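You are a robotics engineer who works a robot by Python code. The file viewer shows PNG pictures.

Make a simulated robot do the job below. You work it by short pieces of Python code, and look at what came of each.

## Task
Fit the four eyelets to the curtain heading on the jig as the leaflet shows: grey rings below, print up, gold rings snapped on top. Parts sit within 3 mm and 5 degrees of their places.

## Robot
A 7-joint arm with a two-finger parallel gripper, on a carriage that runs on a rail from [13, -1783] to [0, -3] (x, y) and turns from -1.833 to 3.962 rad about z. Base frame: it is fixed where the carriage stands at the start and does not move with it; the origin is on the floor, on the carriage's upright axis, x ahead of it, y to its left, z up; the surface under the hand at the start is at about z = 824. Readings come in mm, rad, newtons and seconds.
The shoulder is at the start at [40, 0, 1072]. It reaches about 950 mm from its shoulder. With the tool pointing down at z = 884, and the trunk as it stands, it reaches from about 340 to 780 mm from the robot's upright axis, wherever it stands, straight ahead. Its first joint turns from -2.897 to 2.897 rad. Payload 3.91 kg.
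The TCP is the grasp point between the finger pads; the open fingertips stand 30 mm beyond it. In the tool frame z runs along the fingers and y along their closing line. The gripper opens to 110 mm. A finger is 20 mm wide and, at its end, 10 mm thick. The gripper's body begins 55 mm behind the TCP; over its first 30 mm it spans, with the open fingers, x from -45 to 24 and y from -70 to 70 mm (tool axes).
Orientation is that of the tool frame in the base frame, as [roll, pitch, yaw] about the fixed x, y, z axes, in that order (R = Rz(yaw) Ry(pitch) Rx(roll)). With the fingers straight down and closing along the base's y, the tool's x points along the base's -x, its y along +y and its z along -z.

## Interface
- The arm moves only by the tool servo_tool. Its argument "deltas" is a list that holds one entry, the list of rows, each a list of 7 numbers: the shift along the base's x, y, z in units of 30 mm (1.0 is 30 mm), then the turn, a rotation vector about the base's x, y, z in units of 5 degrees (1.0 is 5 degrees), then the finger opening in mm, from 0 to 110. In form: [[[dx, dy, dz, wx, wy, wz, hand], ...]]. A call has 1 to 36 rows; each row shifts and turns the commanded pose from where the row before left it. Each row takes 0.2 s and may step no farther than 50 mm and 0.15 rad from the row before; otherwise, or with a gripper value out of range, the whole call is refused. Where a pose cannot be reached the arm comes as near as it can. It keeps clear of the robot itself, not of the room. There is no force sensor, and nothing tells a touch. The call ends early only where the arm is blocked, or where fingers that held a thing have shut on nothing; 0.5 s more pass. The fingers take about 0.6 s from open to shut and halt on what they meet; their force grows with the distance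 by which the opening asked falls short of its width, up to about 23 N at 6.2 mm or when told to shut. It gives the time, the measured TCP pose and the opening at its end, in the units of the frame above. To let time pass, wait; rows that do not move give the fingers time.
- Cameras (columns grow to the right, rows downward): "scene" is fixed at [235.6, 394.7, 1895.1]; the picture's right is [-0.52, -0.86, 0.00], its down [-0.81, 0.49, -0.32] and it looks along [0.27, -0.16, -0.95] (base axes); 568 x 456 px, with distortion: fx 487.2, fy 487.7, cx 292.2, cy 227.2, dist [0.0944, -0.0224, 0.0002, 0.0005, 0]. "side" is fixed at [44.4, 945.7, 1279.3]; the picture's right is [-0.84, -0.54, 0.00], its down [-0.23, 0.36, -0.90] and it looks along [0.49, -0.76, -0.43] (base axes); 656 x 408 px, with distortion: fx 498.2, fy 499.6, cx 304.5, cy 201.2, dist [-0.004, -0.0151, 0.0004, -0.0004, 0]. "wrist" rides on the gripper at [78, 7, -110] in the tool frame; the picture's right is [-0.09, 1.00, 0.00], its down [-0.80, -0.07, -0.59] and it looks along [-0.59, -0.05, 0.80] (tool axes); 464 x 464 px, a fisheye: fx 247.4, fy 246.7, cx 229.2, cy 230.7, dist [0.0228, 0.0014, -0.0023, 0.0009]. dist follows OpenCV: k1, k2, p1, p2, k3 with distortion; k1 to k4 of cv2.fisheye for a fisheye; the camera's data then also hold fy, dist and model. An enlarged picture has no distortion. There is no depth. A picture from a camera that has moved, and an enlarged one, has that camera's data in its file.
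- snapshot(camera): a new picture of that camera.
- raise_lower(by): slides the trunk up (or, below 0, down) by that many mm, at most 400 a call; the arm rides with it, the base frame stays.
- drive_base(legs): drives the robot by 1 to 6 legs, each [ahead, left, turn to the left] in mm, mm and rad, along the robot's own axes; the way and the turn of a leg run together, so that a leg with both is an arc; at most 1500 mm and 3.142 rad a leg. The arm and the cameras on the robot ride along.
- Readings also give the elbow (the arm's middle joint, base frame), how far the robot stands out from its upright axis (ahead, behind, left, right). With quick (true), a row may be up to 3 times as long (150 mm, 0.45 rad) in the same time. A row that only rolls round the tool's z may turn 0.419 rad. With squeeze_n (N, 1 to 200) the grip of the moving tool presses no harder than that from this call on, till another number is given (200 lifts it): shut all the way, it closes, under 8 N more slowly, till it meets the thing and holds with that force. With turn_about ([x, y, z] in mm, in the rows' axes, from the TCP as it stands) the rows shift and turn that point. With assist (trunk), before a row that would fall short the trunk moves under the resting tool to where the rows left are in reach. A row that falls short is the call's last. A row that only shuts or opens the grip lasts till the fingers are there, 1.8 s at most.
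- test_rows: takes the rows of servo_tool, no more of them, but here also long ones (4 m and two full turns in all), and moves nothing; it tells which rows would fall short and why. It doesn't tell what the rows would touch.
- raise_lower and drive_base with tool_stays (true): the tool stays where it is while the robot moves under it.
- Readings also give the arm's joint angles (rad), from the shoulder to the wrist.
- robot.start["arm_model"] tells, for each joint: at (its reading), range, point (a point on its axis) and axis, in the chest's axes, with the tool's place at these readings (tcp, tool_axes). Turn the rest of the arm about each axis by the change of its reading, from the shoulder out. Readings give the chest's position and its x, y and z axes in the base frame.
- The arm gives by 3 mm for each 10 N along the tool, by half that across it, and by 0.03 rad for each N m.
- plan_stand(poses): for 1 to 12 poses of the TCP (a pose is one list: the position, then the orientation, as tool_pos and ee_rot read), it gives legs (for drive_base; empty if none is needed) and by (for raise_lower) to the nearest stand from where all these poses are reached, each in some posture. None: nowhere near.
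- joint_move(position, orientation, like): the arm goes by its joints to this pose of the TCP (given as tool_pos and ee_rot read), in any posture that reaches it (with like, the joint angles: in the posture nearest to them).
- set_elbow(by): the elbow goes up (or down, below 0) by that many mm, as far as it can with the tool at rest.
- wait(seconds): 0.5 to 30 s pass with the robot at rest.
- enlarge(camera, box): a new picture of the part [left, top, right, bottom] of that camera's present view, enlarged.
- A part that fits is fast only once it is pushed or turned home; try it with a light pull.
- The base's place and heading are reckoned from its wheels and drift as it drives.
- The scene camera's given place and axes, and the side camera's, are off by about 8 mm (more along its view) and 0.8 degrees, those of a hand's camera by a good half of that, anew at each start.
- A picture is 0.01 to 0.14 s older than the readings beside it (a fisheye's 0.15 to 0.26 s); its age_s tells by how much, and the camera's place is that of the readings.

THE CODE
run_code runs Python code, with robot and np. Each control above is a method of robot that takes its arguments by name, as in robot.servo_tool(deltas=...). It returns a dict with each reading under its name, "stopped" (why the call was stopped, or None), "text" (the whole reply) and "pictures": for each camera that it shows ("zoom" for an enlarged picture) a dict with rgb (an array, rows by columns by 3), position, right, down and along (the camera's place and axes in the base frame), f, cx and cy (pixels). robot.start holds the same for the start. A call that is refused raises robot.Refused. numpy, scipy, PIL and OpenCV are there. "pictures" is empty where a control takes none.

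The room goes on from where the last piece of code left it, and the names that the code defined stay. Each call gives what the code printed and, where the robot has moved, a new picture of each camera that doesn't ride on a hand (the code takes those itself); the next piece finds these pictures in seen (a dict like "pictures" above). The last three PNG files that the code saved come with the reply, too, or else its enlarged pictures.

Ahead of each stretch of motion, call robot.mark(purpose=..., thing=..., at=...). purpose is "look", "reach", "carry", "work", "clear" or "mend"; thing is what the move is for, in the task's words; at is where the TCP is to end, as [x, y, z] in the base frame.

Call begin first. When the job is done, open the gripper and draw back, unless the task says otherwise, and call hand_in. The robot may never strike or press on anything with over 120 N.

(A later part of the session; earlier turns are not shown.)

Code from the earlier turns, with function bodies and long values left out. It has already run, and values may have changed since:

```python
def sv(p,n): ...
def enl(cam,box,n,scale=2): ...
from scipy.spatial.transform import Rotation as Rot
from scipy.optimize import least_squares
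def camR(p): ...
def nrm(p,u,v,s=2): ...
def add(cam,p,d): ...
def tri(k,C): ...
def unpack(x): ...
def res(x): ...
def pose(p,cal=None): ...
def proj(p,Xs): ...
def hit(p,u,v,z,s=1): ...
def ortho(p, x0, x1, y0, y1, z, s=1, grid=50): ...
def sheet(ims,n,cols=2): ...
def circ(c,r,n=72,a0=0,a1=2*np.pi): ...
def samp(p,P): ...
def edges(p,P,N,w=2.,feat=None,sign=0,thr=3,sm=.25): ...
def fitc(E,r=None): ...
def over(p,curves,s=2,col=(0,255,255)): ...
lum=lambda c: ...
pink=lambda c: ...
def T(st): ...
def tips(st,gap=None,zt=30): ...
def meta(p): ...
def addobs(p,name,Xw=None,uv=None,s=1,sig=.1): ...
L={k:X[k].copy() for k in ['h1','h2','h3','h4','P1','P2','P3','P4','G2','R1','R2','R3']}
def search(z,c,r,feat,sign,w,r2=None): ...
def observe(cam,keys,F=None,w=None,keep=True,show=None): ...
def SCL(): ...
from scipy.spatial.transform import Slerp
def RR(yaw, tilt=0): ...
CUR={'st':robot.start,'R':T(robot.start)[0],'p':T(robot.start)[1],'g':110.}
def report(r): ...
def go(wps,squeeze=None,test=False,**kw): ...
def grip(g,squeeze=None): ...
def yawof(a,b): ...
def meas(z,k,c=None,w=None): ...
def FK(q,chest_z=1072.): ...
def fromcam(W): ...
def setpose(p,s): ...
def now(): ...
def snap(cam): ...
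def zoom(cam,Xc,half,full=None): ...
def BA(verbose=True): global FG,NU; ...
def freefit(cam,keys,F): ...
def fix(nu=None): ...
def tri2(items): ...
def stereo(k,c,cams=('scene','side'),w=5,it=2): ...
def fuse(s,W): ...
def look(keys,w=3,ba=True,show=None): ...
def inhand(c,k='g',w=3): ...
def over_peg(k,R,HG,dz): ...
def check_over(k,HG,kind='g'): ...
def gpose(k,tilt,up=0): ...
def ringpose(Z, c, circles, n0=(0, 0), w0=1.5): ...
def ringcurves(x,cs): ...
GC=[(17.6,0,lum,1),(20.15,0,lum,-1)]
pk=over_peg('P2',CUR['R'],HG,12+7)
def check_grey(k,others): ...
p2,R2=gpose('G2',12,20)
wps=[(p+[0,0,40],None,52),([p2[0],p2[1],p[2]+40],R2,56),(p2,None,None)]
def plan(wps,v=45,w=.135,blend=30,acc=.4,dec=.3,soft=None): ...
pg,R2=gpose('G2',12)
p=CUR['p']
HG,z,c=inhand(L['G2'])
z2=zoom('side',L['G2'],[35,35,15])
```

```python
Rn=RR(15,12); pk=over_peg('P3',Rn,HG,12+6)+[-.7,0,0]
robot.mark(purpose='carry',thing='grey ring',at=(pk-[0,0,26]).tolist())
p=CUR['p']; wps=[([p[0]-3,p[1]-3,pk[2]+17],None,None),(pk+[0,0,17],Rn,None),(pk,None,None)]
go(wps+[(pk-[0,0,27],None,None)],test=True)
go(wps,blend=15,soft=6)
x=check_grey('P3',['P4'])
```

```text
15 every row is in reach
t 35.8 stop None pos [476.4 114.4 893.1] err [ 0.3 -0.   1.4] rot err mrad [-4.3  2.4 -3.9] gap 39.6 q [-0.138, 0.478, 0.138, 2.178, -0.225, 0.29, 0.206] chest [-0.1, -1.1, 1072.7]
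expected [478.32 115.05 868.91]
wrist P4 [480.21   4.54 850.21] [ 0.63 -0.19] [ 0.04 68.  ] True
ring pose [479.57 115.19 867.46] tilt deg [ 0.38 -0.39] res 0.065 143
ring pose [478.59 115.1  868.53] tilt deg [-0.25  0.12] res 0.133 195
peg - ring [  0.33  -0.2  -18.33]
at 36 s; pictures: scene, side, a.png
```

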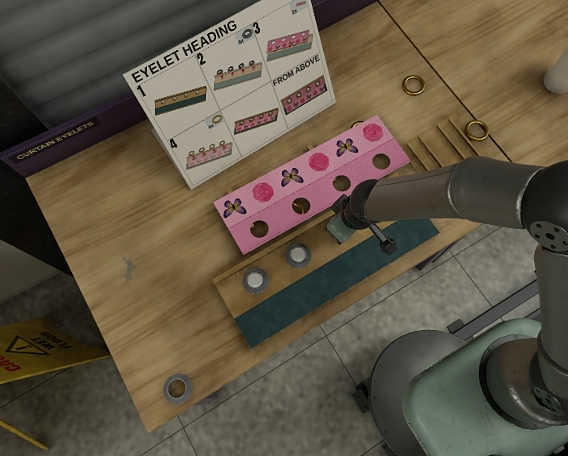

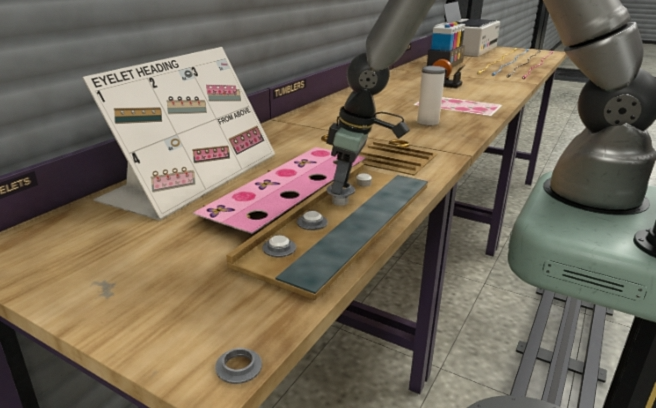

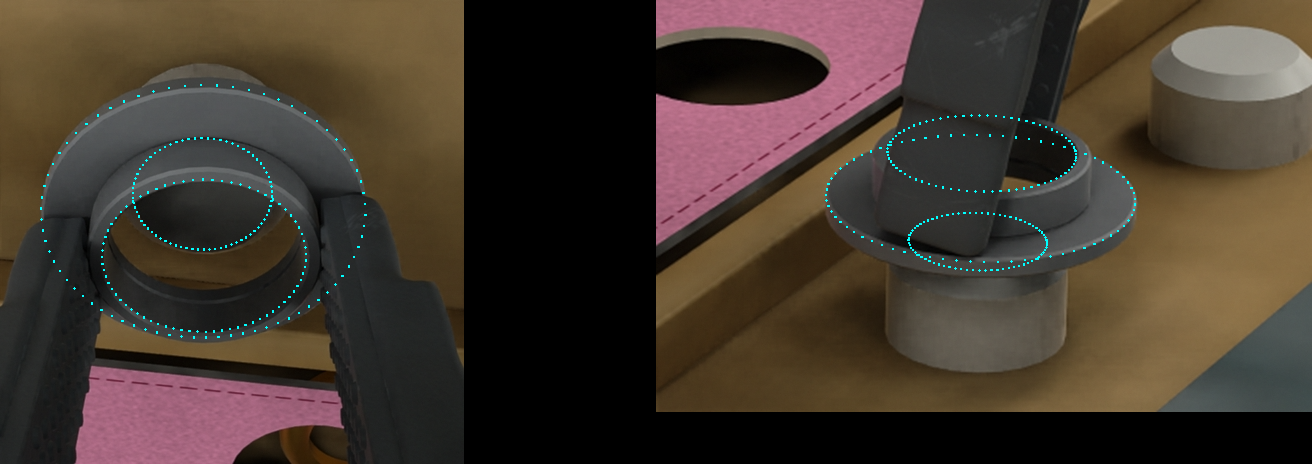

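```python
go([(CUR['p']+[.2,0,-25.8],None,None)],v=12)
assert CUR['st']['tool_pos'][2]-CUR['p'][2]<3
robot.mark(purpose='clear',thing='grey ring',at=(CUR['p']+[0,0,40]).tolist())
grip(52)
c=L['P3']-[0,0,7]
ims=[over(z,ringcurves(np.r_[c,0,0],[(20.15,0),(28.9,-9)]),1) for z in (zoom('wrist',c,35),zoom('side',c,[35,35,15]))]
pg=L['G1']+[-.8,-1,21.2]; p=CUR['p']
robot.mark(purpose='reach',thing='grey ring',at=pg.tolist())
go([(p+[0,0,42],None,52),([pg[0],pg[1],p[2]+38],RR(30),56),(pg,None,None)],blend=22,soft=6)
assert np.linalg.norm(CUR['st']['tool_pos']-pg)<4
grip(0,12)
HG,z,c=inhand(L['G1']); print(CUR['est']['tool_pos'])
z2=zoom('side',L['G1'],[35,35,15]); sheet(ims+[z,over(z2,tips(CUR['est']),1)],'a.png')
```

```text
t 37.0 stop None pos [476.  114.9 867.1] err [-0.3  0.5  1.2] rot err mrad [-1.7  4.1 -5.3] gap 39.6 q [-0.168, 0.539, 0.105, 2.178, -0.239, 0.227, 0.223] chest [-0.2, -1.2, 1072.8]
t 37.6 stop None pos [476.4 114.4 867. ] err [ 0.1 -0.   1.1] rot err mrad [-3.1  1.7 -5.7] gap 52.2 q [-0.169, 0.539, 0.103, 2.178, -0.241, 0.225, 0.223] chest [-0.2, -1.2, 1072.7]
t 41.4 stop None pos [370.1 579.6 852.9] err [ 3.   0.  -0.1] rot err mrad [5.8 1.1 2. ] gap 55.7 q [-0.937, 1.059, 0.22, 1.119, -0.229, 0.986, 0.649] chest [-0.2, -1.5, 1072.8]
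t 42.6 stop None pos [369.8 579.8 855.2] err [2.7 0.2 2.2] rot err mrad [-0.  -1.2  3. ] gap 39.8 q [-0.941, 1.058, 0.218, 1.122, -0.229, 0.983, 0.653] chest [-0.3, -1.4, 1072.7]
ring [368.3  578.24 831.77] [ 0.076 69.   ] in hand [ 1.82 -0.27 22.52]
[369.704 579.352 854.298]
at 43 s; pictures: scene, side, a.png
```

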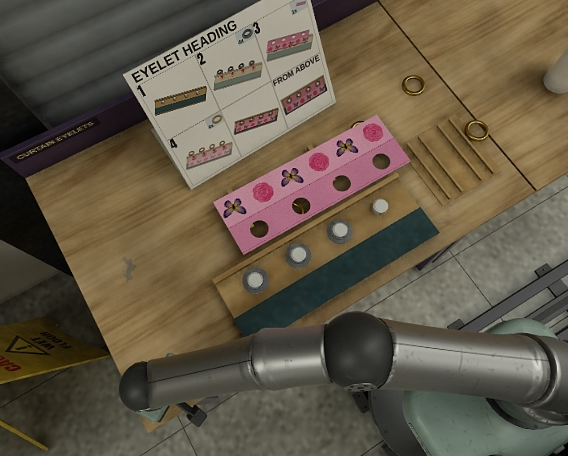

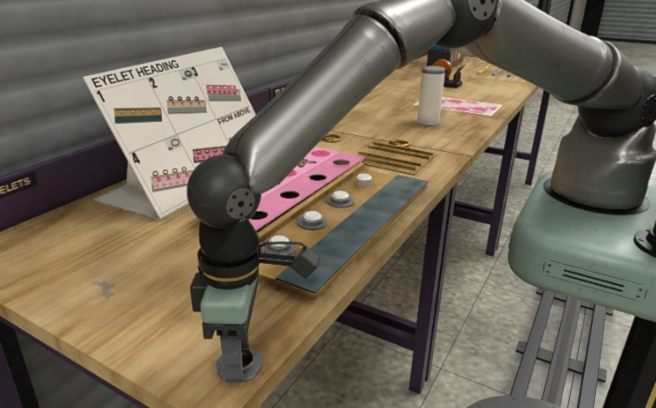

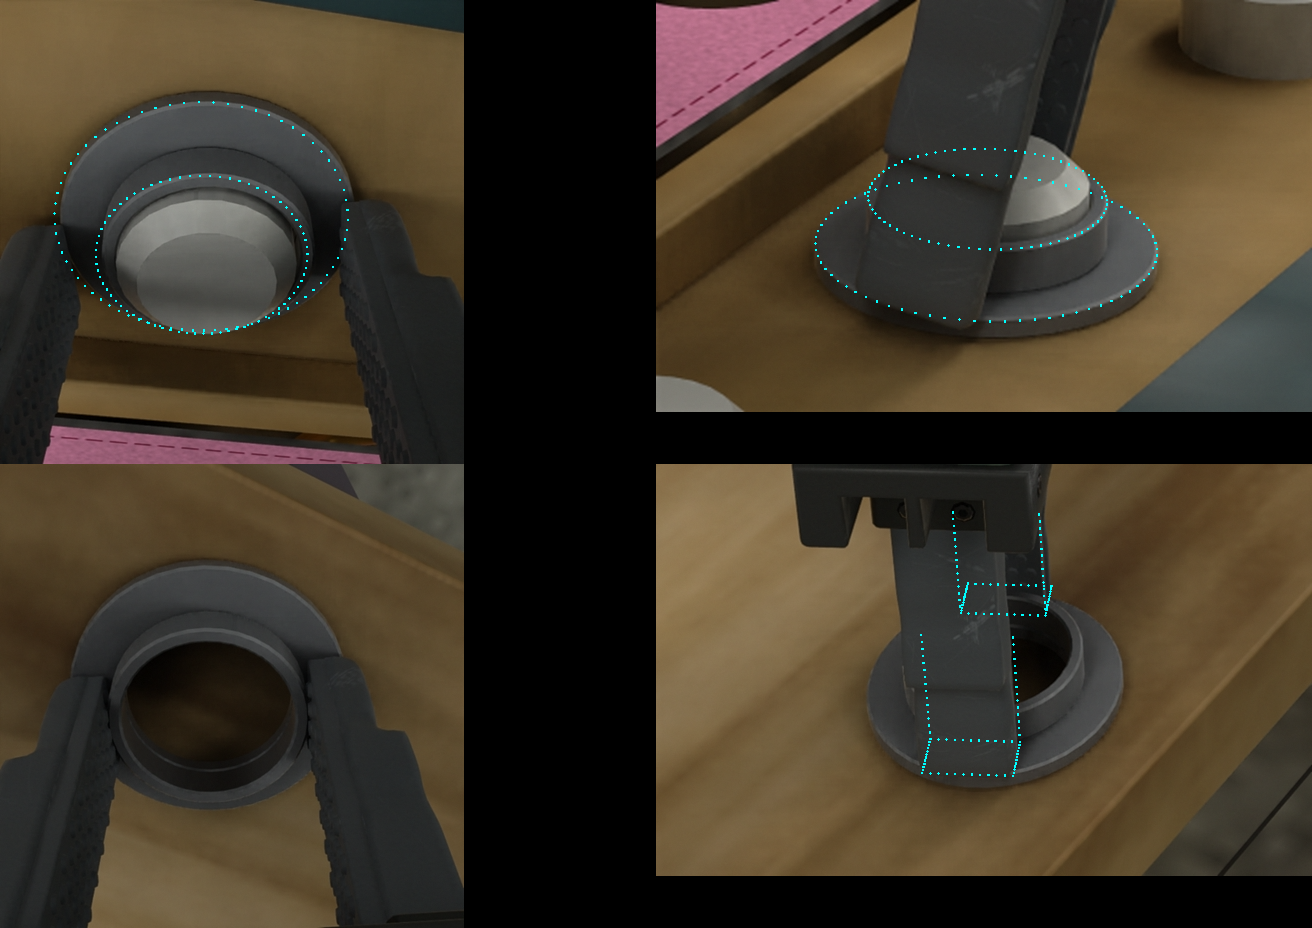

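```python
observe('scene',['H3','H4']); observe('side',['H3','H4'])
Rn=RR(0); pk=over_peg('P4',Rn,HG,12+6)+[-.7,0,0]
robot.mark(purpose='carry',thing='grey ring',at=(pk-[0,0,26]).tolist())
p=CUR['p']; wps=[([p[0],p[1],pk[2]+17],None,None),(pk+[0,0,17],Rn,None),(pk,None,None)]
go(wps,blend=15,soft=6)
x=check_grey('P4',['P3'])
```

```text
scene H3 [573.67  48.75 841.3 ] [0.14 0.06] [ 0.05 72.  ] True
scene H4 [572.77 -61.53 841.3 ] [ 0.3  -0.03] [ 0.05 72.  ] True
side H3 [573.78  48.5  841.3 ] [ 0.25 -0.19] [ 0.06 72.  ] True
side H4 [572.86 -61.72 841.3 ] [ 0.39 -0.22] [ 0.07 72.  ] True
t 46.8 stop None pos [481.3   5.8 890.5] err [ 0.6  0.8 -0.2] rot err mrad [-6.6  5.  -0.6] gap 39.7 q [0.037, 0.524, 0.063, 2.073, -0.07, 0.553, 0.077] chest [-0.0, -1.0, 1072.7]
expected [478.98   5.42 867.22]
wrist P3 [478.71 115.83 850.2 ] [-0.2   0.93] [ 0.08 57.  ] True
ring pose [479.39   5.51 866.39] tilt deg [-0.26 -0.48] res 0.064 131
ring pose [478.75   5.55 867.52] tilt deg [-0.43  0.4 ] res 0.082 183
peg - ring [  0.83  -0.82 -17.3 ]
at 47 s; pictures: scene, side, a.png
```

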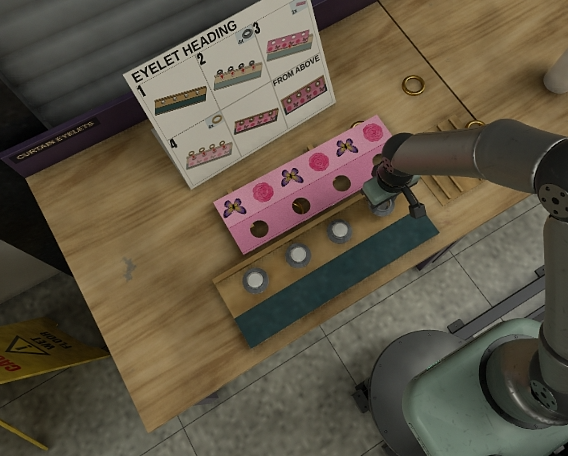

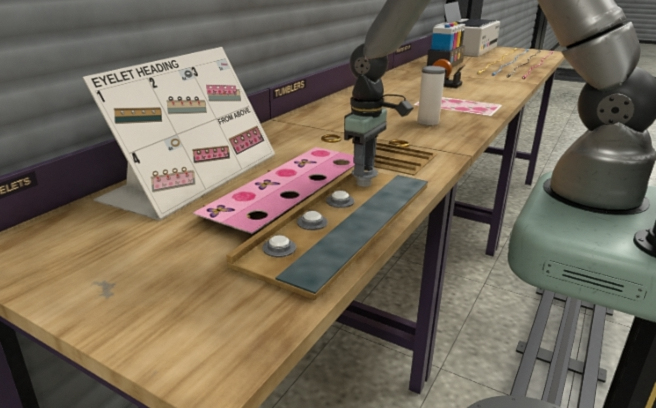

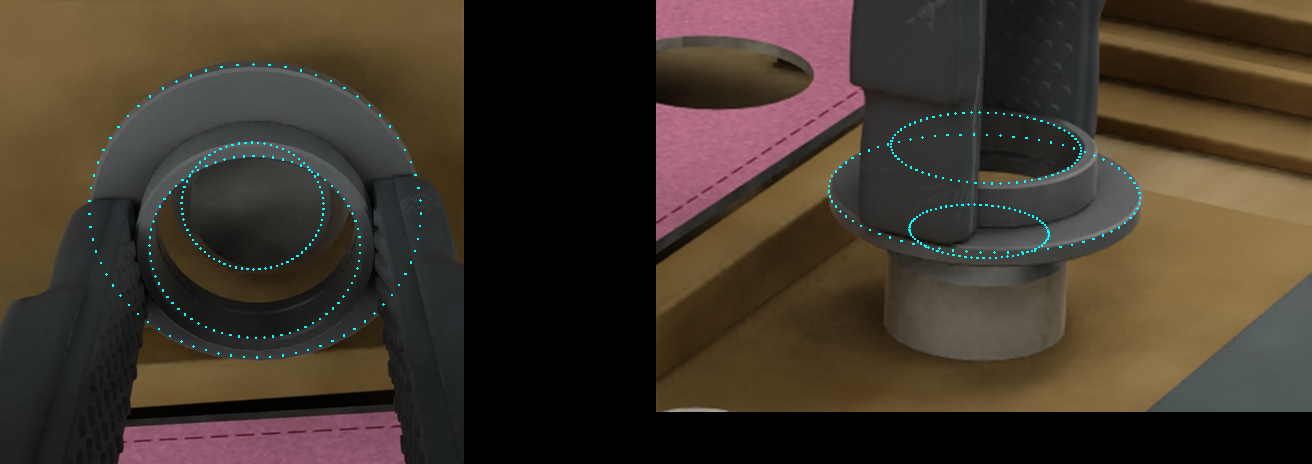

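```python
go([(CUR['p']+[.4,0,-25.5],None,None)],v=12)
assert CUR['st']['tool_pos'][2]-CUR['p'][2]<3
robot.mark(purpose='clear',thing='grey ring',at=(CUR['p']+[0,0,30]).tolist())
grip(54)
m=(L['H2']+L['H3'])/2; p=CUR['p']; yh=yawof(L['H1'],L['H4']); print(m,yh,yawof(L['P1'],L['P4']))
robot.mark(purpose='reach',thing='curtain heading',at=(m+[0,0,24]).tolist())
go([(p+[0,0,34],None,60),([m[0],m[1],p[2]+34],RR(yh),88),(m+[-.5,0,42],None,None)],blend=14,soft=6)
W=look(['H1','H2','H3','H4','P2','P3','P4']); over(W,[]).save('a.png')
enl('side',[235,160,405,266],'b.png');
```

```text
t 48.1 stop None pos [482.1   6.  865.7] err [1.  1.  0.5] rot err mrad [2.6 0.  0.6] gap 39.7 q [0.042, 0.578, 0.063, 2.073, -0.068, 0.492, 0.072] chest [-0.2, -1.0, 1072.8]
t 48.6 stop None pos [482.2   6.3 865.8] err [1.1 1.3 0.6] rot err mrad [0.6 0.  0.6] gap 54.3 q [0.04, 0.578, 0.061, 2.073, -0.068, 0.492, 0.073] chest [-0.2, -1.0, 1072.7]
[574.019 103.828 841.374] -0.5179247619535561 0.33710208692296756
t 50.9 stop None pos [575.6 104.7 882.8] err [ 2.1  0.9 -0.6] rot err mrad [ 0.6  1.  -0.6] gap 88.5 q [-0.133, 0.721, 0.084, 1.702, -0.082, 0.723, 0.265] chest [-0.0, -1.0, 1072.3]
est [574.69 104.43 882.59]
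wrist H1 [575.5  269.98 841.41] [0.04 0.94] [ 0.05 72.  ] True
wrist H2 [574.52 159.6  841.45] [0.01 0.63] [ 0.04 60.  ] True
wrist H3 [573.62  49.14 841.3 ] [0.09 0.45] [ 0.01 59.  ] True
wrist H4 [572.62 -61.45 841.3 ] [0.15 0.05] [ 0.05 72.  ] True
wrist P2 [478.08 225.9  850.18] [-0.17  0.91] [ 0.07 66.  ] True
wrist P3 [478.72 115.54 850.2 ] [-0.2   0.63] [ 0.04 63.  ] True
wrist P4 [479.28   5.1  850.21] [-0.3   0.37] [ 0.06 68.  ] True
H1 [575.41 269.16 841.51] [0.36 0.27 0.45]
H2 [574.47 159.08 841.53] [0.35 0.27 0.45]
H3 [573.56  48.94 841.53] [0.39 0.3  0.46]
H4 [572.64 -61.31 841.51] [0.46 0.38 0.45]
P2 [478.24 225.13 850.26] [0.34 0.29 0.44]
P3 [478.9  115.06 850.28] [0.35 0.29 0.44]
P4 [479.55   4.91 850.29] [0.4  0.33 0.44]
cost 16.0 n 70 finger [-0.306  0.846] pitch 110.15106758791916
[[ 4.776 -4.015 10.327  2.45   1.151 -2.58 ]
 [ 5.333  0.488  8.718 -3.353  1.517  2.02 ]
 [ 2.197 -2.209 -2.519 -0.771  3.957 -1.199]]
[[-0.05  0.33  0.27  0.18  0.06 -0.33]
 [-0.91  0.06  0.06  0.05  0.12 -0.48]
 [ 0.52 -0.09 -0.15 -0.07 -0.16 -0.33]
 [ 0.13 -0.41 -0.21 -0.12 -0.13  0.45]]
[]
at 51 s; pictures: scene, side, a.png, b.png
```

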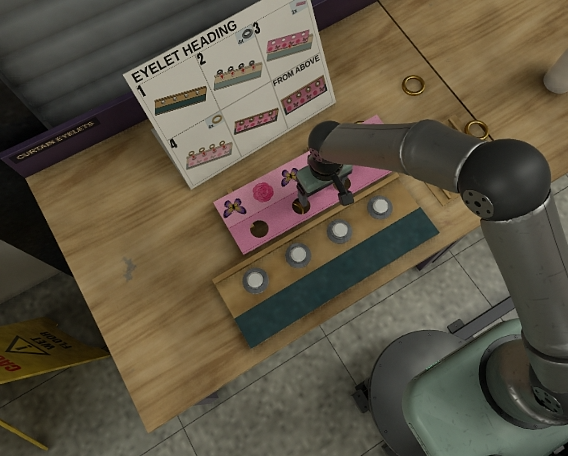

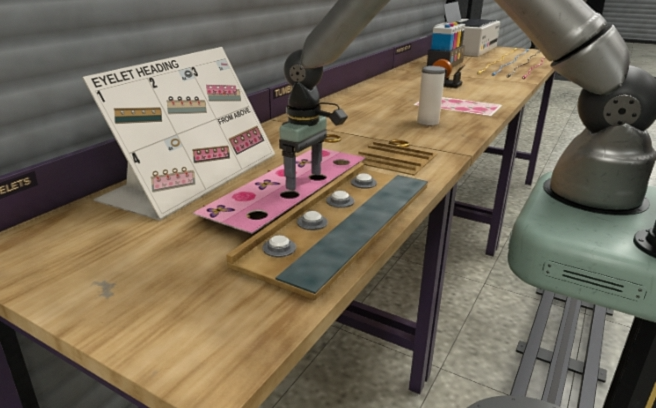

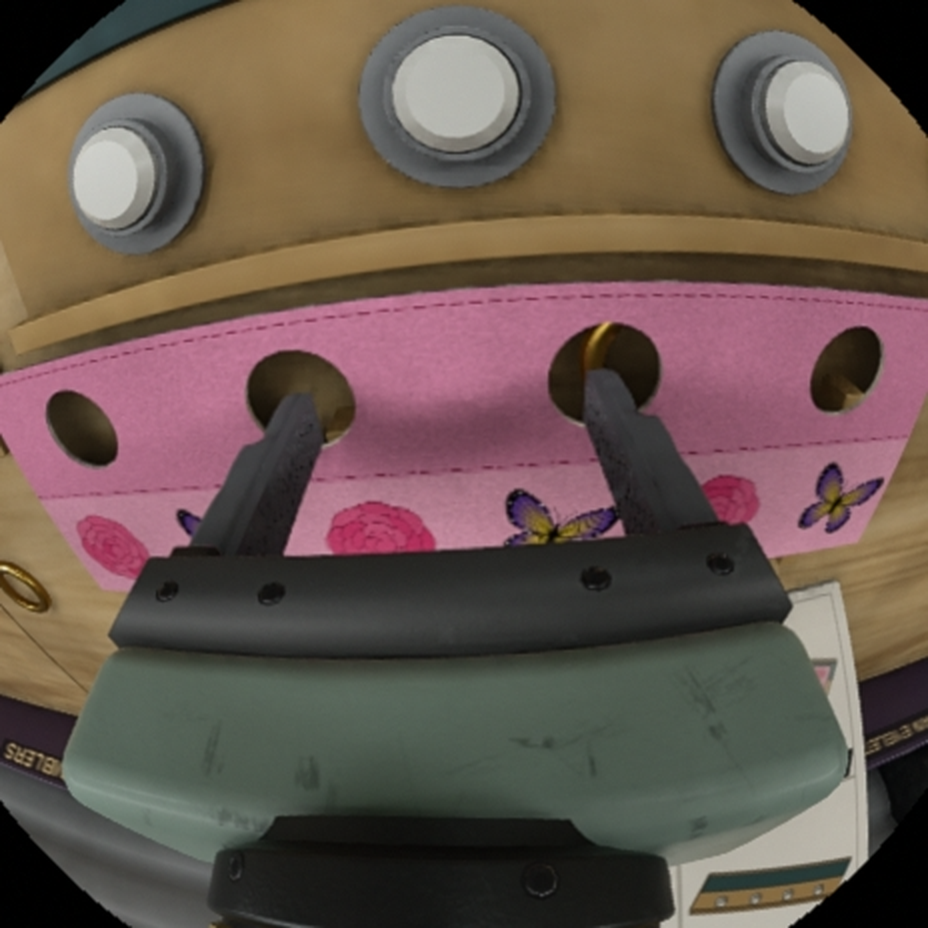

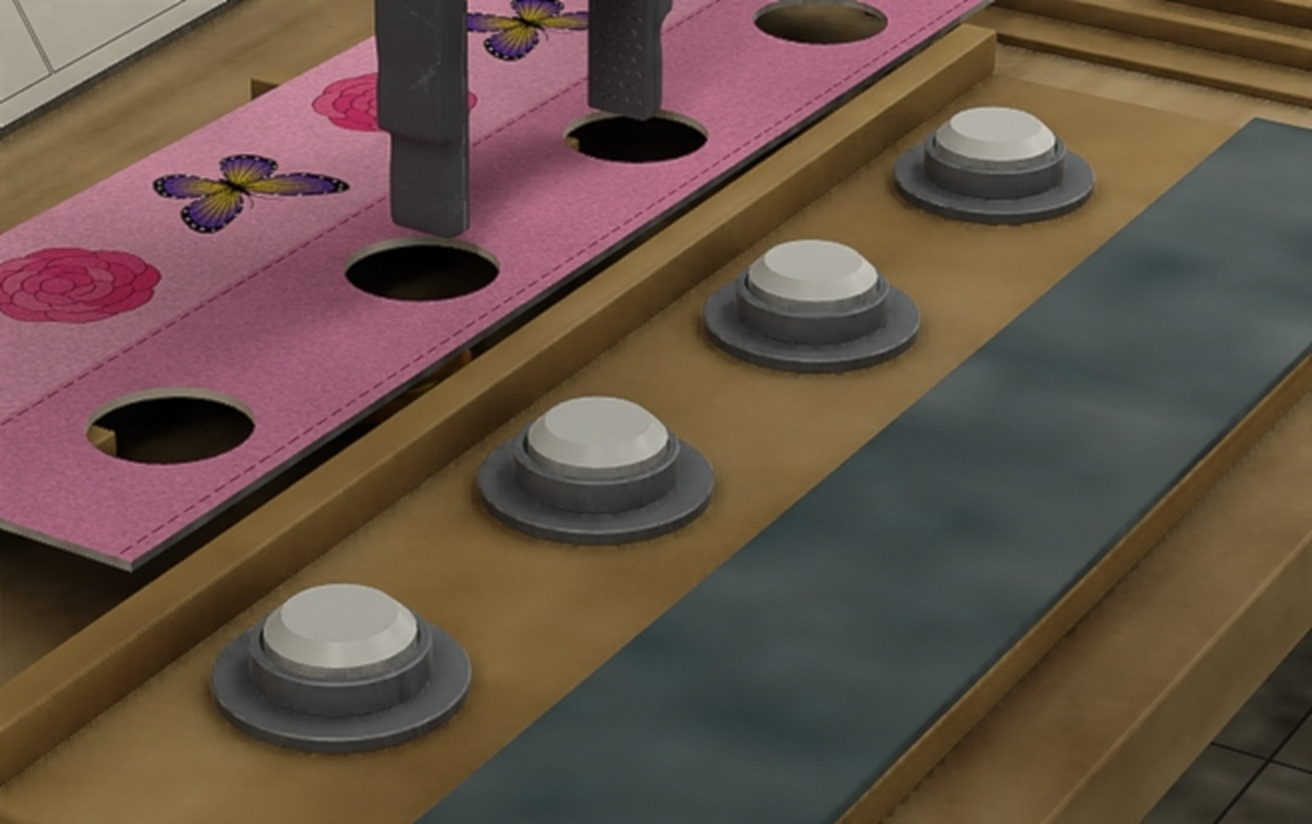

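```python
m=(L['H2']+L['H3'])/2
go([(m+[-.8,-.2,24],None,84)],v=12)
grip(0,18)
s_,W=now(); print(s_)
o=observe('wrist',['H1','H2','H3','H4'],W,keep=False); o2=observe('scene',['H1'],keep=False); o3=observe('side',['H1','H4'],keep=False)
R,t=T(s_); HH=np.array([R.T@(o[k]-t) for k in('H1','H2','H3','H4')]); print(HH)
# where the grey barrels really are, relative to their pegs
GB={}
for k in('P1','P2','P3','P4'):
    for cam in('scene','wrist','side'):
        try:
            z=zoom(cam,L[k]-[0,0,8],[32,32,10]); pc,f=meas(z,k); 
            if f[3]>.12 or f[4]<40: continue
            grey=lambda c:c[...,2]-c[...,0]
            e=fitc(edges(z,*circ(pc-[0,0,17.3],29),2.2,grey,-1,thr=5))
            print(k,cam,(pc-L[k])[:2].round(2),'flange off',(e[:2]-pc[:2]).round(2),e[2:].round(2)); GB[k,cam]=e[:2]-pc[:2]
        except Exception as ex: pass
z=zoom('scene',[620,280,841.5],[90,50,3])
for x0,sg in((686,-1),(540,1)):
    P=np.c_[np.full(40,x0),np.linspace(250,320,40),np.full(40,841.5)]; E=edges(z,P,np.tile([1.,0,0],(40,1)),4,pink,sg,thr=10); print(np.median(E[:,0])-o2['H1'][0])
mp=np.mean([L[k] for k in('P1','P2','P3','P4')],0); p=CUR['p']; yp=yawof(L['P1'],L['P4'])+180
wps=[(p+[0,0,45],None,None),([490,162,p[2]+50],RR(25),None),([mp[0],mp[1],p[2]+50],RR(100),None),([mp[0],mp[1],p[2]+45],RR(yp),None)]
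go(wps,test=True,v=30,blend=12);
sheet([zoom('side',L['H2'],30),zoom('wrist',L['H3'],30)],'a.png')
```

```text
t 52.1 stop None pos [573.5 103.6 864.1] err [ 0.3 -0.2 -1.4] rot err mrad [ 0.6  1.  -0.6] gap 84.6 q [-0.133, 0.75, 0.08, 1.707, -0.086, 0.688, 0.264] chest [-0.0, -1.1, 1072.3]
t 53.1 stop None pos [573.5 103.5 864.1] err [ 0.3 -0.3 -1.4] rot err mrad [ 1.6  1.  -0.6] gap 69.0 q [-0.131, 0.75, 0.08, 1.707, -0.084, 0.688, 0.264] chest [-0.0, -1.1, 1072.3]
{'tool_pos': array([573.691, 103.21 , 864.133]), 'ee_rot': array([ 3.14 , -0.001,  3.134]), 'finger_gap': 69.0}
wrist H1 [575.23 268.31 841.51] [-0.18 -0.85] [ 0.05 72.  ] True
wrist H2 [574.17 158.12 841.53] [-0.3  -0.97] [ 0.05 54.  ] True
wrist H3 [573.09  48.16 841.53] [-0.47 -0.78] [ 0.05 53.  ] True
wrist H4 [571.89 -61.87 841.51] [-0.76 -0.56] [ 0.1 72. ] True
scene H1 [575.34 267.65 841.51] [-0.06 -1.51] [ 0.04 72.  ] True
side H1 [575.39 267.67 841.51] [-0.01 -1.49] [ 0.06 72.  ] True
side H4 [572.15 -62.73 841.51] [-0.49 -1.42] [ 0.1 72. ] True
[[  -0.273  165.075   22.862]
 [  -0.063   54.877   22.681]
 [   0.163  -55.085   22.528]
 [   0.509 -165.124   22.383]]
P1 scene [-0.06  0.03] flange off [ 0.53 -0.43] [29.14  0.05 72.  ]
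P1 side [-0.01 -0.09] flange off [-0.79  1.14] [29.27  0.26 51.  ]
P2 scene [0.01 0.04] flange off [ 0.75 -0.17] [29.13  0.06 72.  ]
P2 wrist [-0.13  0.6 ] flange off [0.26 1.24] [29.41  0.09 72.  ]
P2 side [0.02 0.12] flange off [-0.35  1.16] [29.83  0.48 42.  ]
P3 scene [ 0.01 -0.06] flange off [0.08 0.18] [29.13  0.06 72.  ]
P3 wrist [-0.12  0.63] flange off [-0.36  0.53] [29.34  0.03 65.  ]
P3 side [-0.01 -0.03] flange off [ 1.42 -2.6 ] [29.15  0.08 32.  ]
P4 scene [-0.02 -0.08] flange off [ 0.45 -1.08] [29.16  0.08 72.  ]
P4 wrist [-0.17  0.71] flange off [ 0.01 -1.71] [29.41  0.14 69.  ]
P4 side [-0.02  0.01] flange off [-0.69  1.49] [29.67  0.51 34.  ]
110.35526506195788
-34.694734938042075
28 every row is in reach
at 53 s; pictures: scene, side, a.png
```

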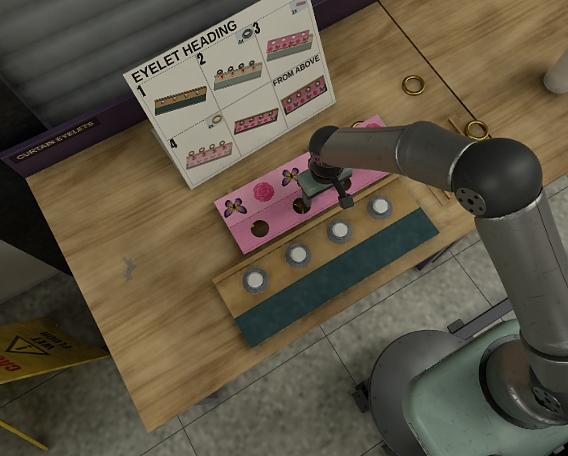

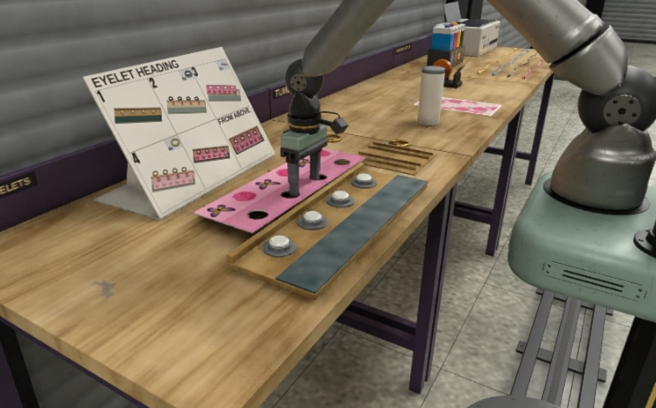

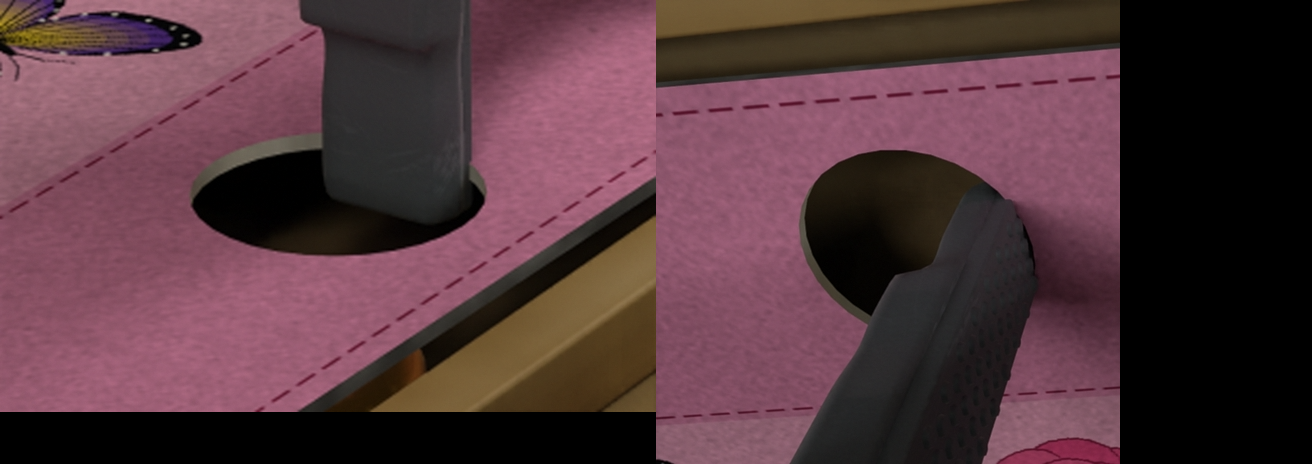

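```python
TH=11.0; th=np.radians(TH)
Rh=Rot.from_euler('z',yp-180,degrees=True).as_matrix()@Rot.from_euler('y',-TH,degrees=True).as_matrix()@RR(180+.13)
Cf=np.array([mp[0]+.1-110.35*(1-np.cos(th))-2.5*np.sin(th),mp[1]-.1,834.7+110.35*np.sin(th)+2.5*np.cos(th)])
pf=Cf-Rh@HH.mean(0); print(pf,(HH@Rh.T+pf).round(2))
robot.mark(purpose='carry',thing='curtain heading',at=pf.tolist())
p=CUR['p']
Rm=Rot.from_euler('y',-3,degrees=True).as_matrix()@RR(160)
wps=[(p+[0,0,45],None,None),([490,162,p[2]+50],RR(25),None),([mp[0],mp[1],p[2]+50],RR(100),None),([mp[0],mp[1],p[2]+50],Rm,None),(pf+[0,0,28],Rh,None),(pf+[0,0,7],None,None)]
rows=go(wps,test=True,v=30,blend=12,soft=5)
assert 'every row is in reach' in robot.test_rows(deltas=[rows.tolist()])['text']
go(wps,v=30,blend=12,soft=5)
s_,W=now(); print(s_); R,t=T(s_); print((HH@R.T+t).round(2))
over(W,[circ(L[k],13)[0] for k in('P1','P2','P3','P4')]).save('a.png'); enl('side',[215,150,445,300],'b.png');
```

```text
[471.781 169.923 880.392] [[477.19   4.88 857.97]
 [476.48 115.07 858.14]
 [475.8  225.03 858.29]
 [475.23 335.07 858.45]]
29 every row is in reach
t 59.4 stop None pos [472.1 169.3 887.8] err [ 0.3 -0.6  0.4] rot err mrad [ 3.   3.  -1.5] gap 68.9 q [0.157, 0.625, 0.679, 2.115, -0.988, 0.545, -1.888] chest [0.1, -1.1, 1072.6]
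{'tool_pos': array([472.578, 169.439, 887.746]), 'ee_rot': array([-3.141, -0.188,  0.007]), 'finger_gap': 68.9}
[[477.78   4.41 865.12]
 [477.16 114.61 865.42]
 [476.56 224.57 865.69]
 [476.07 334.61 865.97]]
at 59 s; pictures: scene, side, a.png, b.png
```

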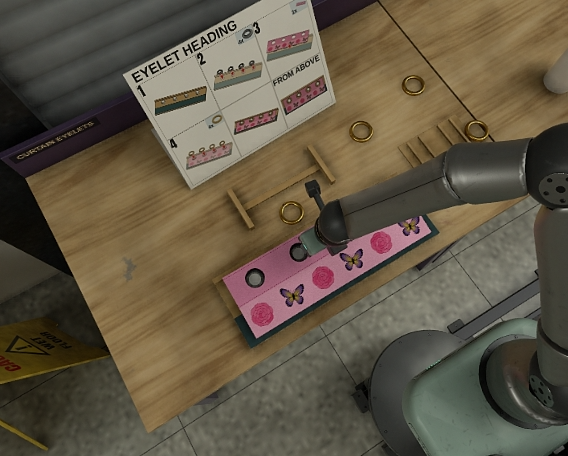

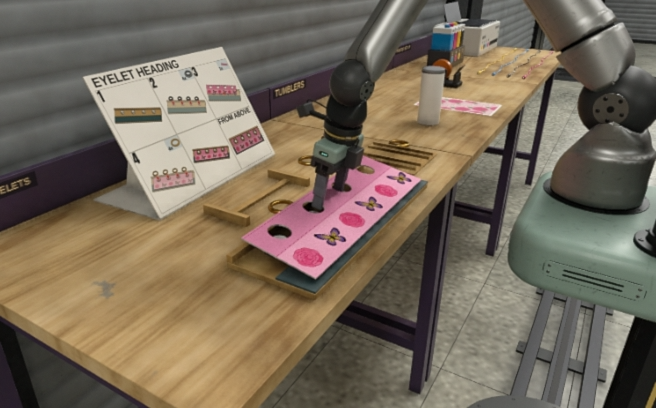

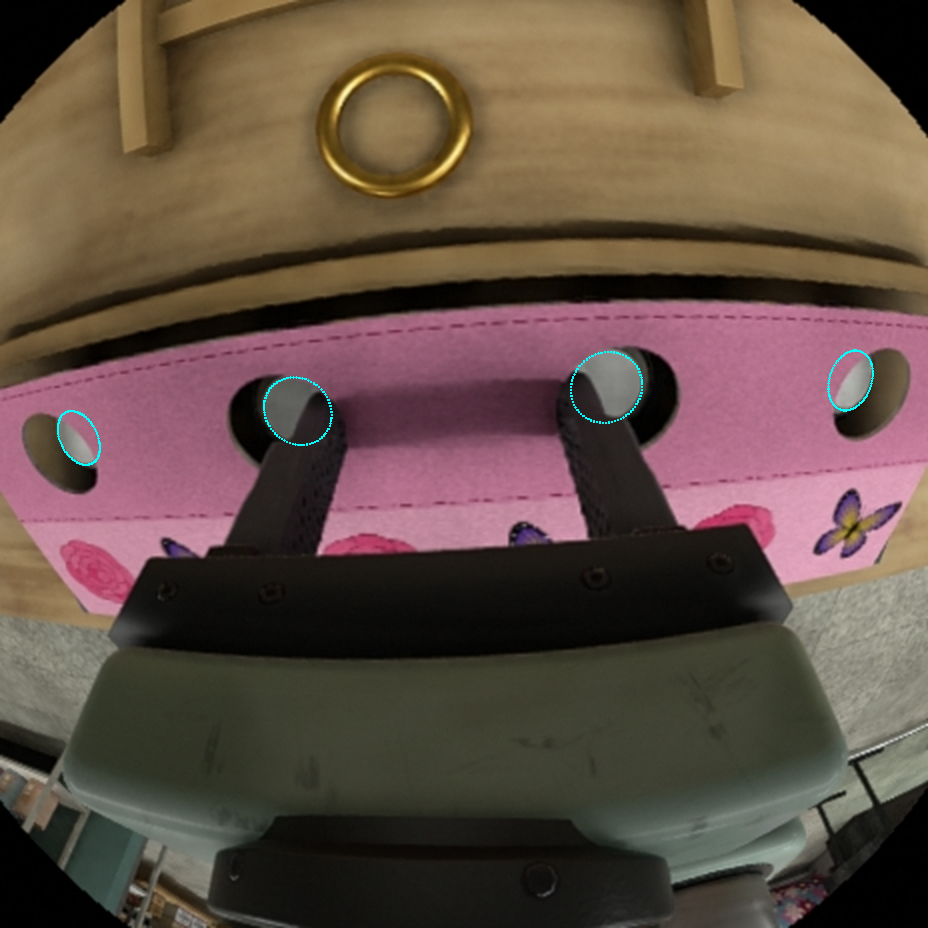

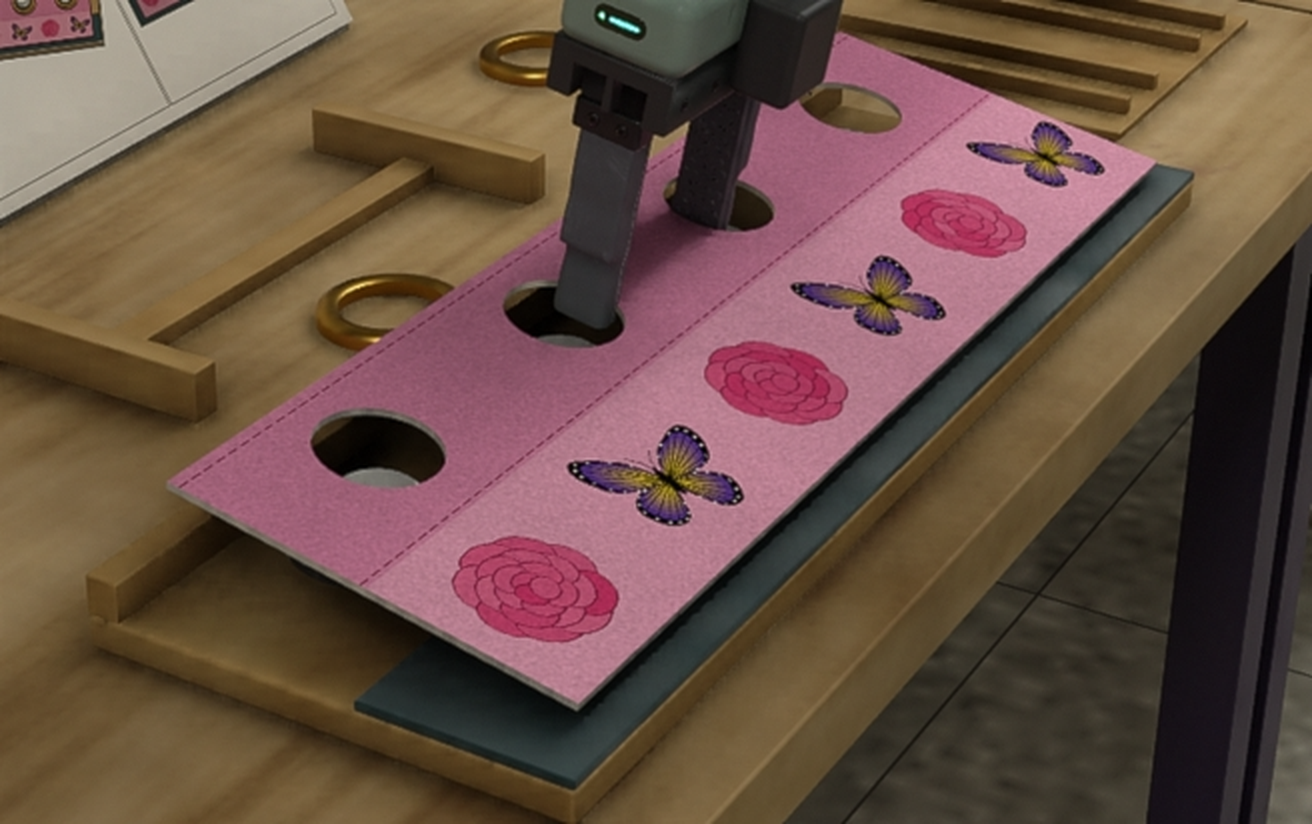

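```python
PIT=SCL()*111.45; HY=np.array([1.5,.5,-.5,-1.5])*PIT; HL=225.3
def hR(x): return (Rot.from_euler('z',x[5])*Rot.from_euler('x',x[3])*Rot.from_euler('y',x[4])).as_matrix()
def hmodel():
    M=[(*circ([0,y,0],21.15,60),('c',y)) for y in HY]; n=150; ys=np.linspace(-HL+3,HL-3,n); xs=np.linspace(-107,31,50)
    M+=[(np.c_[np.full(n,x0),ys,0*ys],np.tile([sg,0,0.],(n,1)),('x',x0)) for x0,sg in((34.7,-1),(-110.35,1))]
    M+=[(np.c_[xs,np.full(50,y0),0*xs],np.tile([0,-np.sign(y0),0.],(50,1)),('y',y0)) for y0 in(HL,-HL)]
    return M
def headpose(x,cams=('scene','side')):
    x=np.array(x,float); Z=[]
    for cam in cams:
        F=snap(cam)
        for c in [(0,HY[0]+18),(0,HY[1]),(0,HY[2]),(0,HY[3]-18),(-85,195),(-85,-195)]: Z.append(zoom(cam,hR(x)@[c[0],c[1],0]+x[:3],[42,48,5],F))
    for w in(3,1.2,.6):
        R=hR(x); D=[]
        for z in Z:
            t=pose(z)[1]
            for P,N,tag in hmodel():
                E=edges(z,P@R.T+x[:3],N@R.T,w,pink,1,thr=25)
                if len(E): D.append((t,E-t,tag))
        def f(x):
            R=hR(x); o=[]
            for t,d,(k,v) in D:
                tl=(t-x[:3])@R; dl=d@R; q=tl-dl*(tl[2]/dl[:,2])[:,None]
                o.append(np.hypot(q[:,0],q[:,1]-v)-21.15 if k=='c' else q[:,0]-v if k=='x' else q[:,1]-v)
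            return np.concatenate(o)
        s=least_squares(f,x,loss='cauchy',f_scale=.15,x_scale=[1,1,1,.01,.01,.01]); x=s.x
    R=hR(x); print('heading',x[:3].round(2),np.degrees(x[3:]).round(2),'res',np.median(abs(s.fun)).round(3),len(s.fun))
    for y,k in zip(HY,('P1','P2','P3','P4')):
        c=R@[0,y,0]+x[:3]; e=R@[-110.35,y,-2.5]+x[:3]; fl=e[:2]+110.35*np.array([np.cos(x[5]),np.sin(x[5])])
        print(' ',k,'hole',c.round(2),'edge z',e[2].round(2),'when flat - peg',(fl-L[k][:2]).round(2))
    return x
xh=headpose([476.9,169.6,865.5,0,-.188,.006])
ims=[]
for k in('P2','P3'):
    z=zoom('wrist',L[k],26); f=fitc(edges(z,*circ(L[k],13.),1.5,lum,0),13.); print(k,f[:2]-L[k][:2],f[3:]); ims.append(over(z,[circ(np.r_[f[:2],L[k][2]],13)[0]],1))
cc=np.array([359.,414.5,834.7])
for cam in('scene','side'):
    z=zoom(cam,cc,22); ims.append(ortho(z,cc[0]-15,cc[0]+15,cc[1]-15,cc[1]+15,834.7,15,5))
sheet(ims,'a.png')
```

```text
heading [477.19 169.45 865.23] [  0.02 -10.73   0.19] res 0.101 865
  P1 hole [476.66 334.67 865.29] edge z 842.29 when flat - peg [ 1.41 -0.67]
  P2 hole [477.01 224.52 865.25] edge z 842.24 when flat - peg [ 1.17 -0.59]
  P3 hole [477.37 114.37 865.2 ] edge z 842.2 when flat - peg [ 0.87 -0.67]
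  P4 hole [477.73   4.22 865.16] edge z 842.16 when flat - peg [ 0.58 -0.67]
P2 [ 0.547 -0.063] [ 0.503 54.   ]
P3 [0.755 0.224] [ 0.103 57.   ]
at 59 s; pictures: a.png
```

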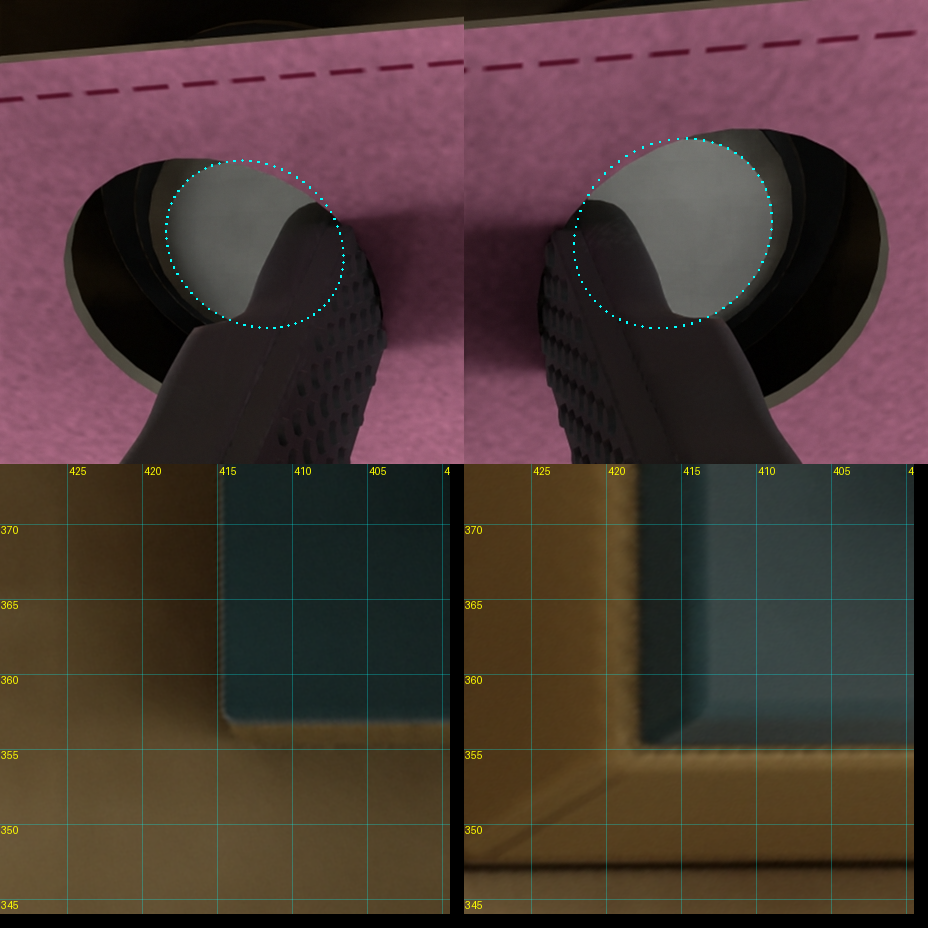

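```python
Rn=Rot.from_euler('z',.15,degrees=True).as_matrix()@CUR['R']
go([(CUR['p']+[-1.0,.55,-6.5],Rn,None)],v=5)
xh=headpose(xh+[-1,.55,-6.5,0,0,0])
```

```text
t 60.5 stop None pos [472.5 170.6 883.6] err [1.7 0.1 2.7] rot err mrad [ 3.   3.  -4.1] gap 68.9 q [0.143, 0.634, 0.663, 2.117, -1.005, 0.532, -1.869] chest [-0.0, -1.1, 1072.6]
heading [476.52 170.23 859.35] [  0.05 -10.77   0.22] res 0.099 855
  P1 hole [475.9  335.45 859.51] edge z 836.44 when flat - peg [0.66 0.13]
  P2 hole [476.31 225.3  859.4 ] edge z 836.33 when flat - peg [0.48 0.2 ]
  P3 hole [476.73 115.15 859.3 ] edge z 836.23 when flat - peg [0.23 0.12]
  P4 hole [477.14   5.   859.19] edge z 836.12 when flat - peg [0.   0.13]
at 61 s; pictures: scene, side, 427_zoom.png, 428_zoom.png, 429_zoom.png
```

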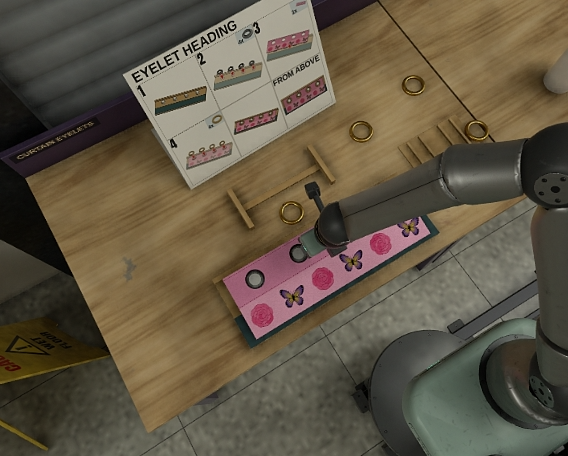

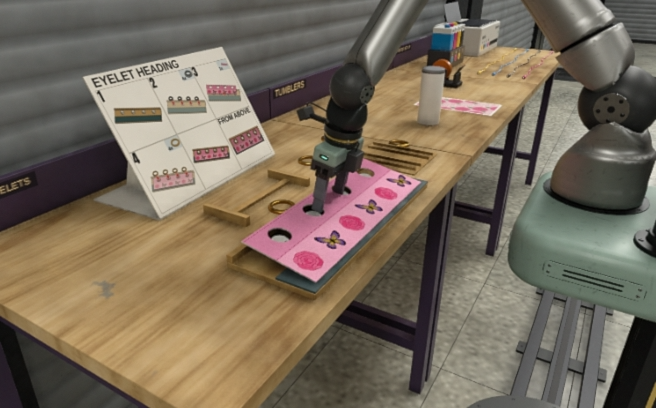

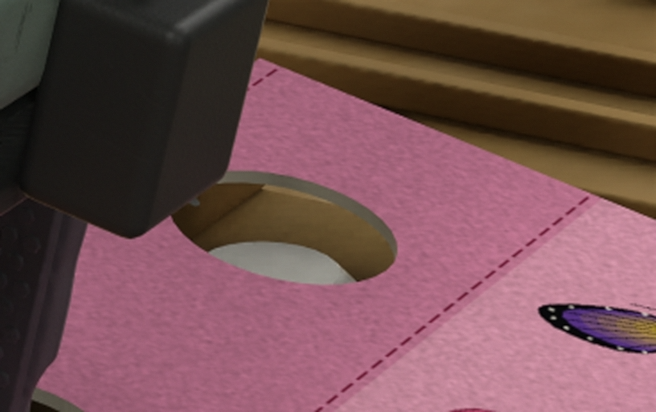

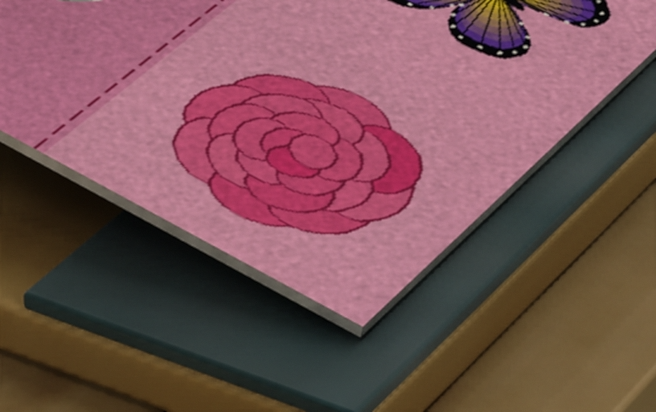

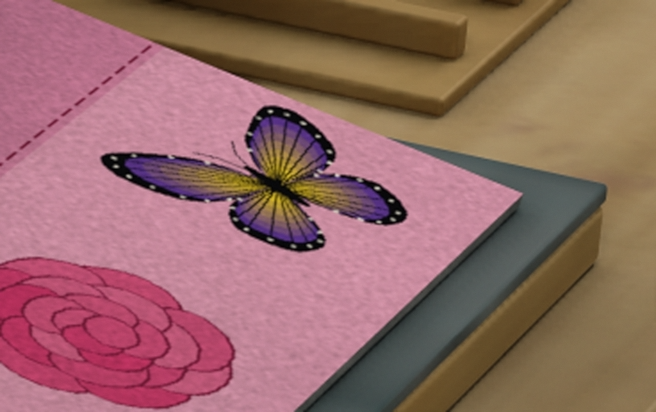

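```python
Rn=Rot.from_euler('z',.1,degrees=True).as_matrix()@CUR['R']
go([(CUR['p']+[-.35,-.2,-1.5],Rn,None)],v=5)
xh=headpose(xh+[-.3,-.2,-1.5,0,0,0])
R=hR(xh); off=np.array([(R@[-110.35,y,-2.5]+xh[:3])[:2]+110.35*np.array([np.cos(xh[5]),np.sin(xh[5])])-L[k][:2] for y,k in zip(HY,('P1','P2','P3','P4'))])
if np.linalg.norm(off,axis=1).max()<.8:
    robot.mark(purpose='clear',thing='curtain heading',at=CUR['p'].tolist())
    grip(84)
    stereo('h',L['P1']-[0,0,10],w=9)
enl('side',[215,150,445,300],'b.png');
```

```text
t 61.1 stop None pos [472.3 170.5 883.5] err [1.9 0.2 4.1] rot err mrad [-0.1 -0.  -1.5] gap 68.9 q [0.141, 0.635, 0.661, 2.117, -1.009, 0.531, -1.871] chest [-0.3, -1.2, 1072.7]
heading [476.36 170.15 859.27] [  0.01 -10.83   0.49] res 0.101 858
  P1 hole [474.94 335.37 859.29] edge z 836.1 when flat - peg [-0.27  0.04]
  P2 hole [475.88 225.22 859.28] edge z 836.09 when flat - peg [0.08 0.11]
  P3 hole [476.83 115.08 859.27] edge z 836.08 when flat - peg [0.37 0.04]
  P4 hole [477.78   4.93 859.25] edge z 836.07 when flat - peg [0.67 0.04]
t 61.8 stop None pos [471.8 170.1 883.5] err [ 1.4 -0.2  4.1] rot err mrad [-0.2  1.  -1.5] gap 84.0 q [0.145, 0.634, 0.663, 2.119, -1.007, 0.531, -1.873] chest [-0.4, -1.2, 1072.6]
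h [477.83 335.2  837.87] [array([ 0.1, 72. ]), array([ 0.04, 44.  ])]
at 62 s; pictures: scene, side, b.png
```

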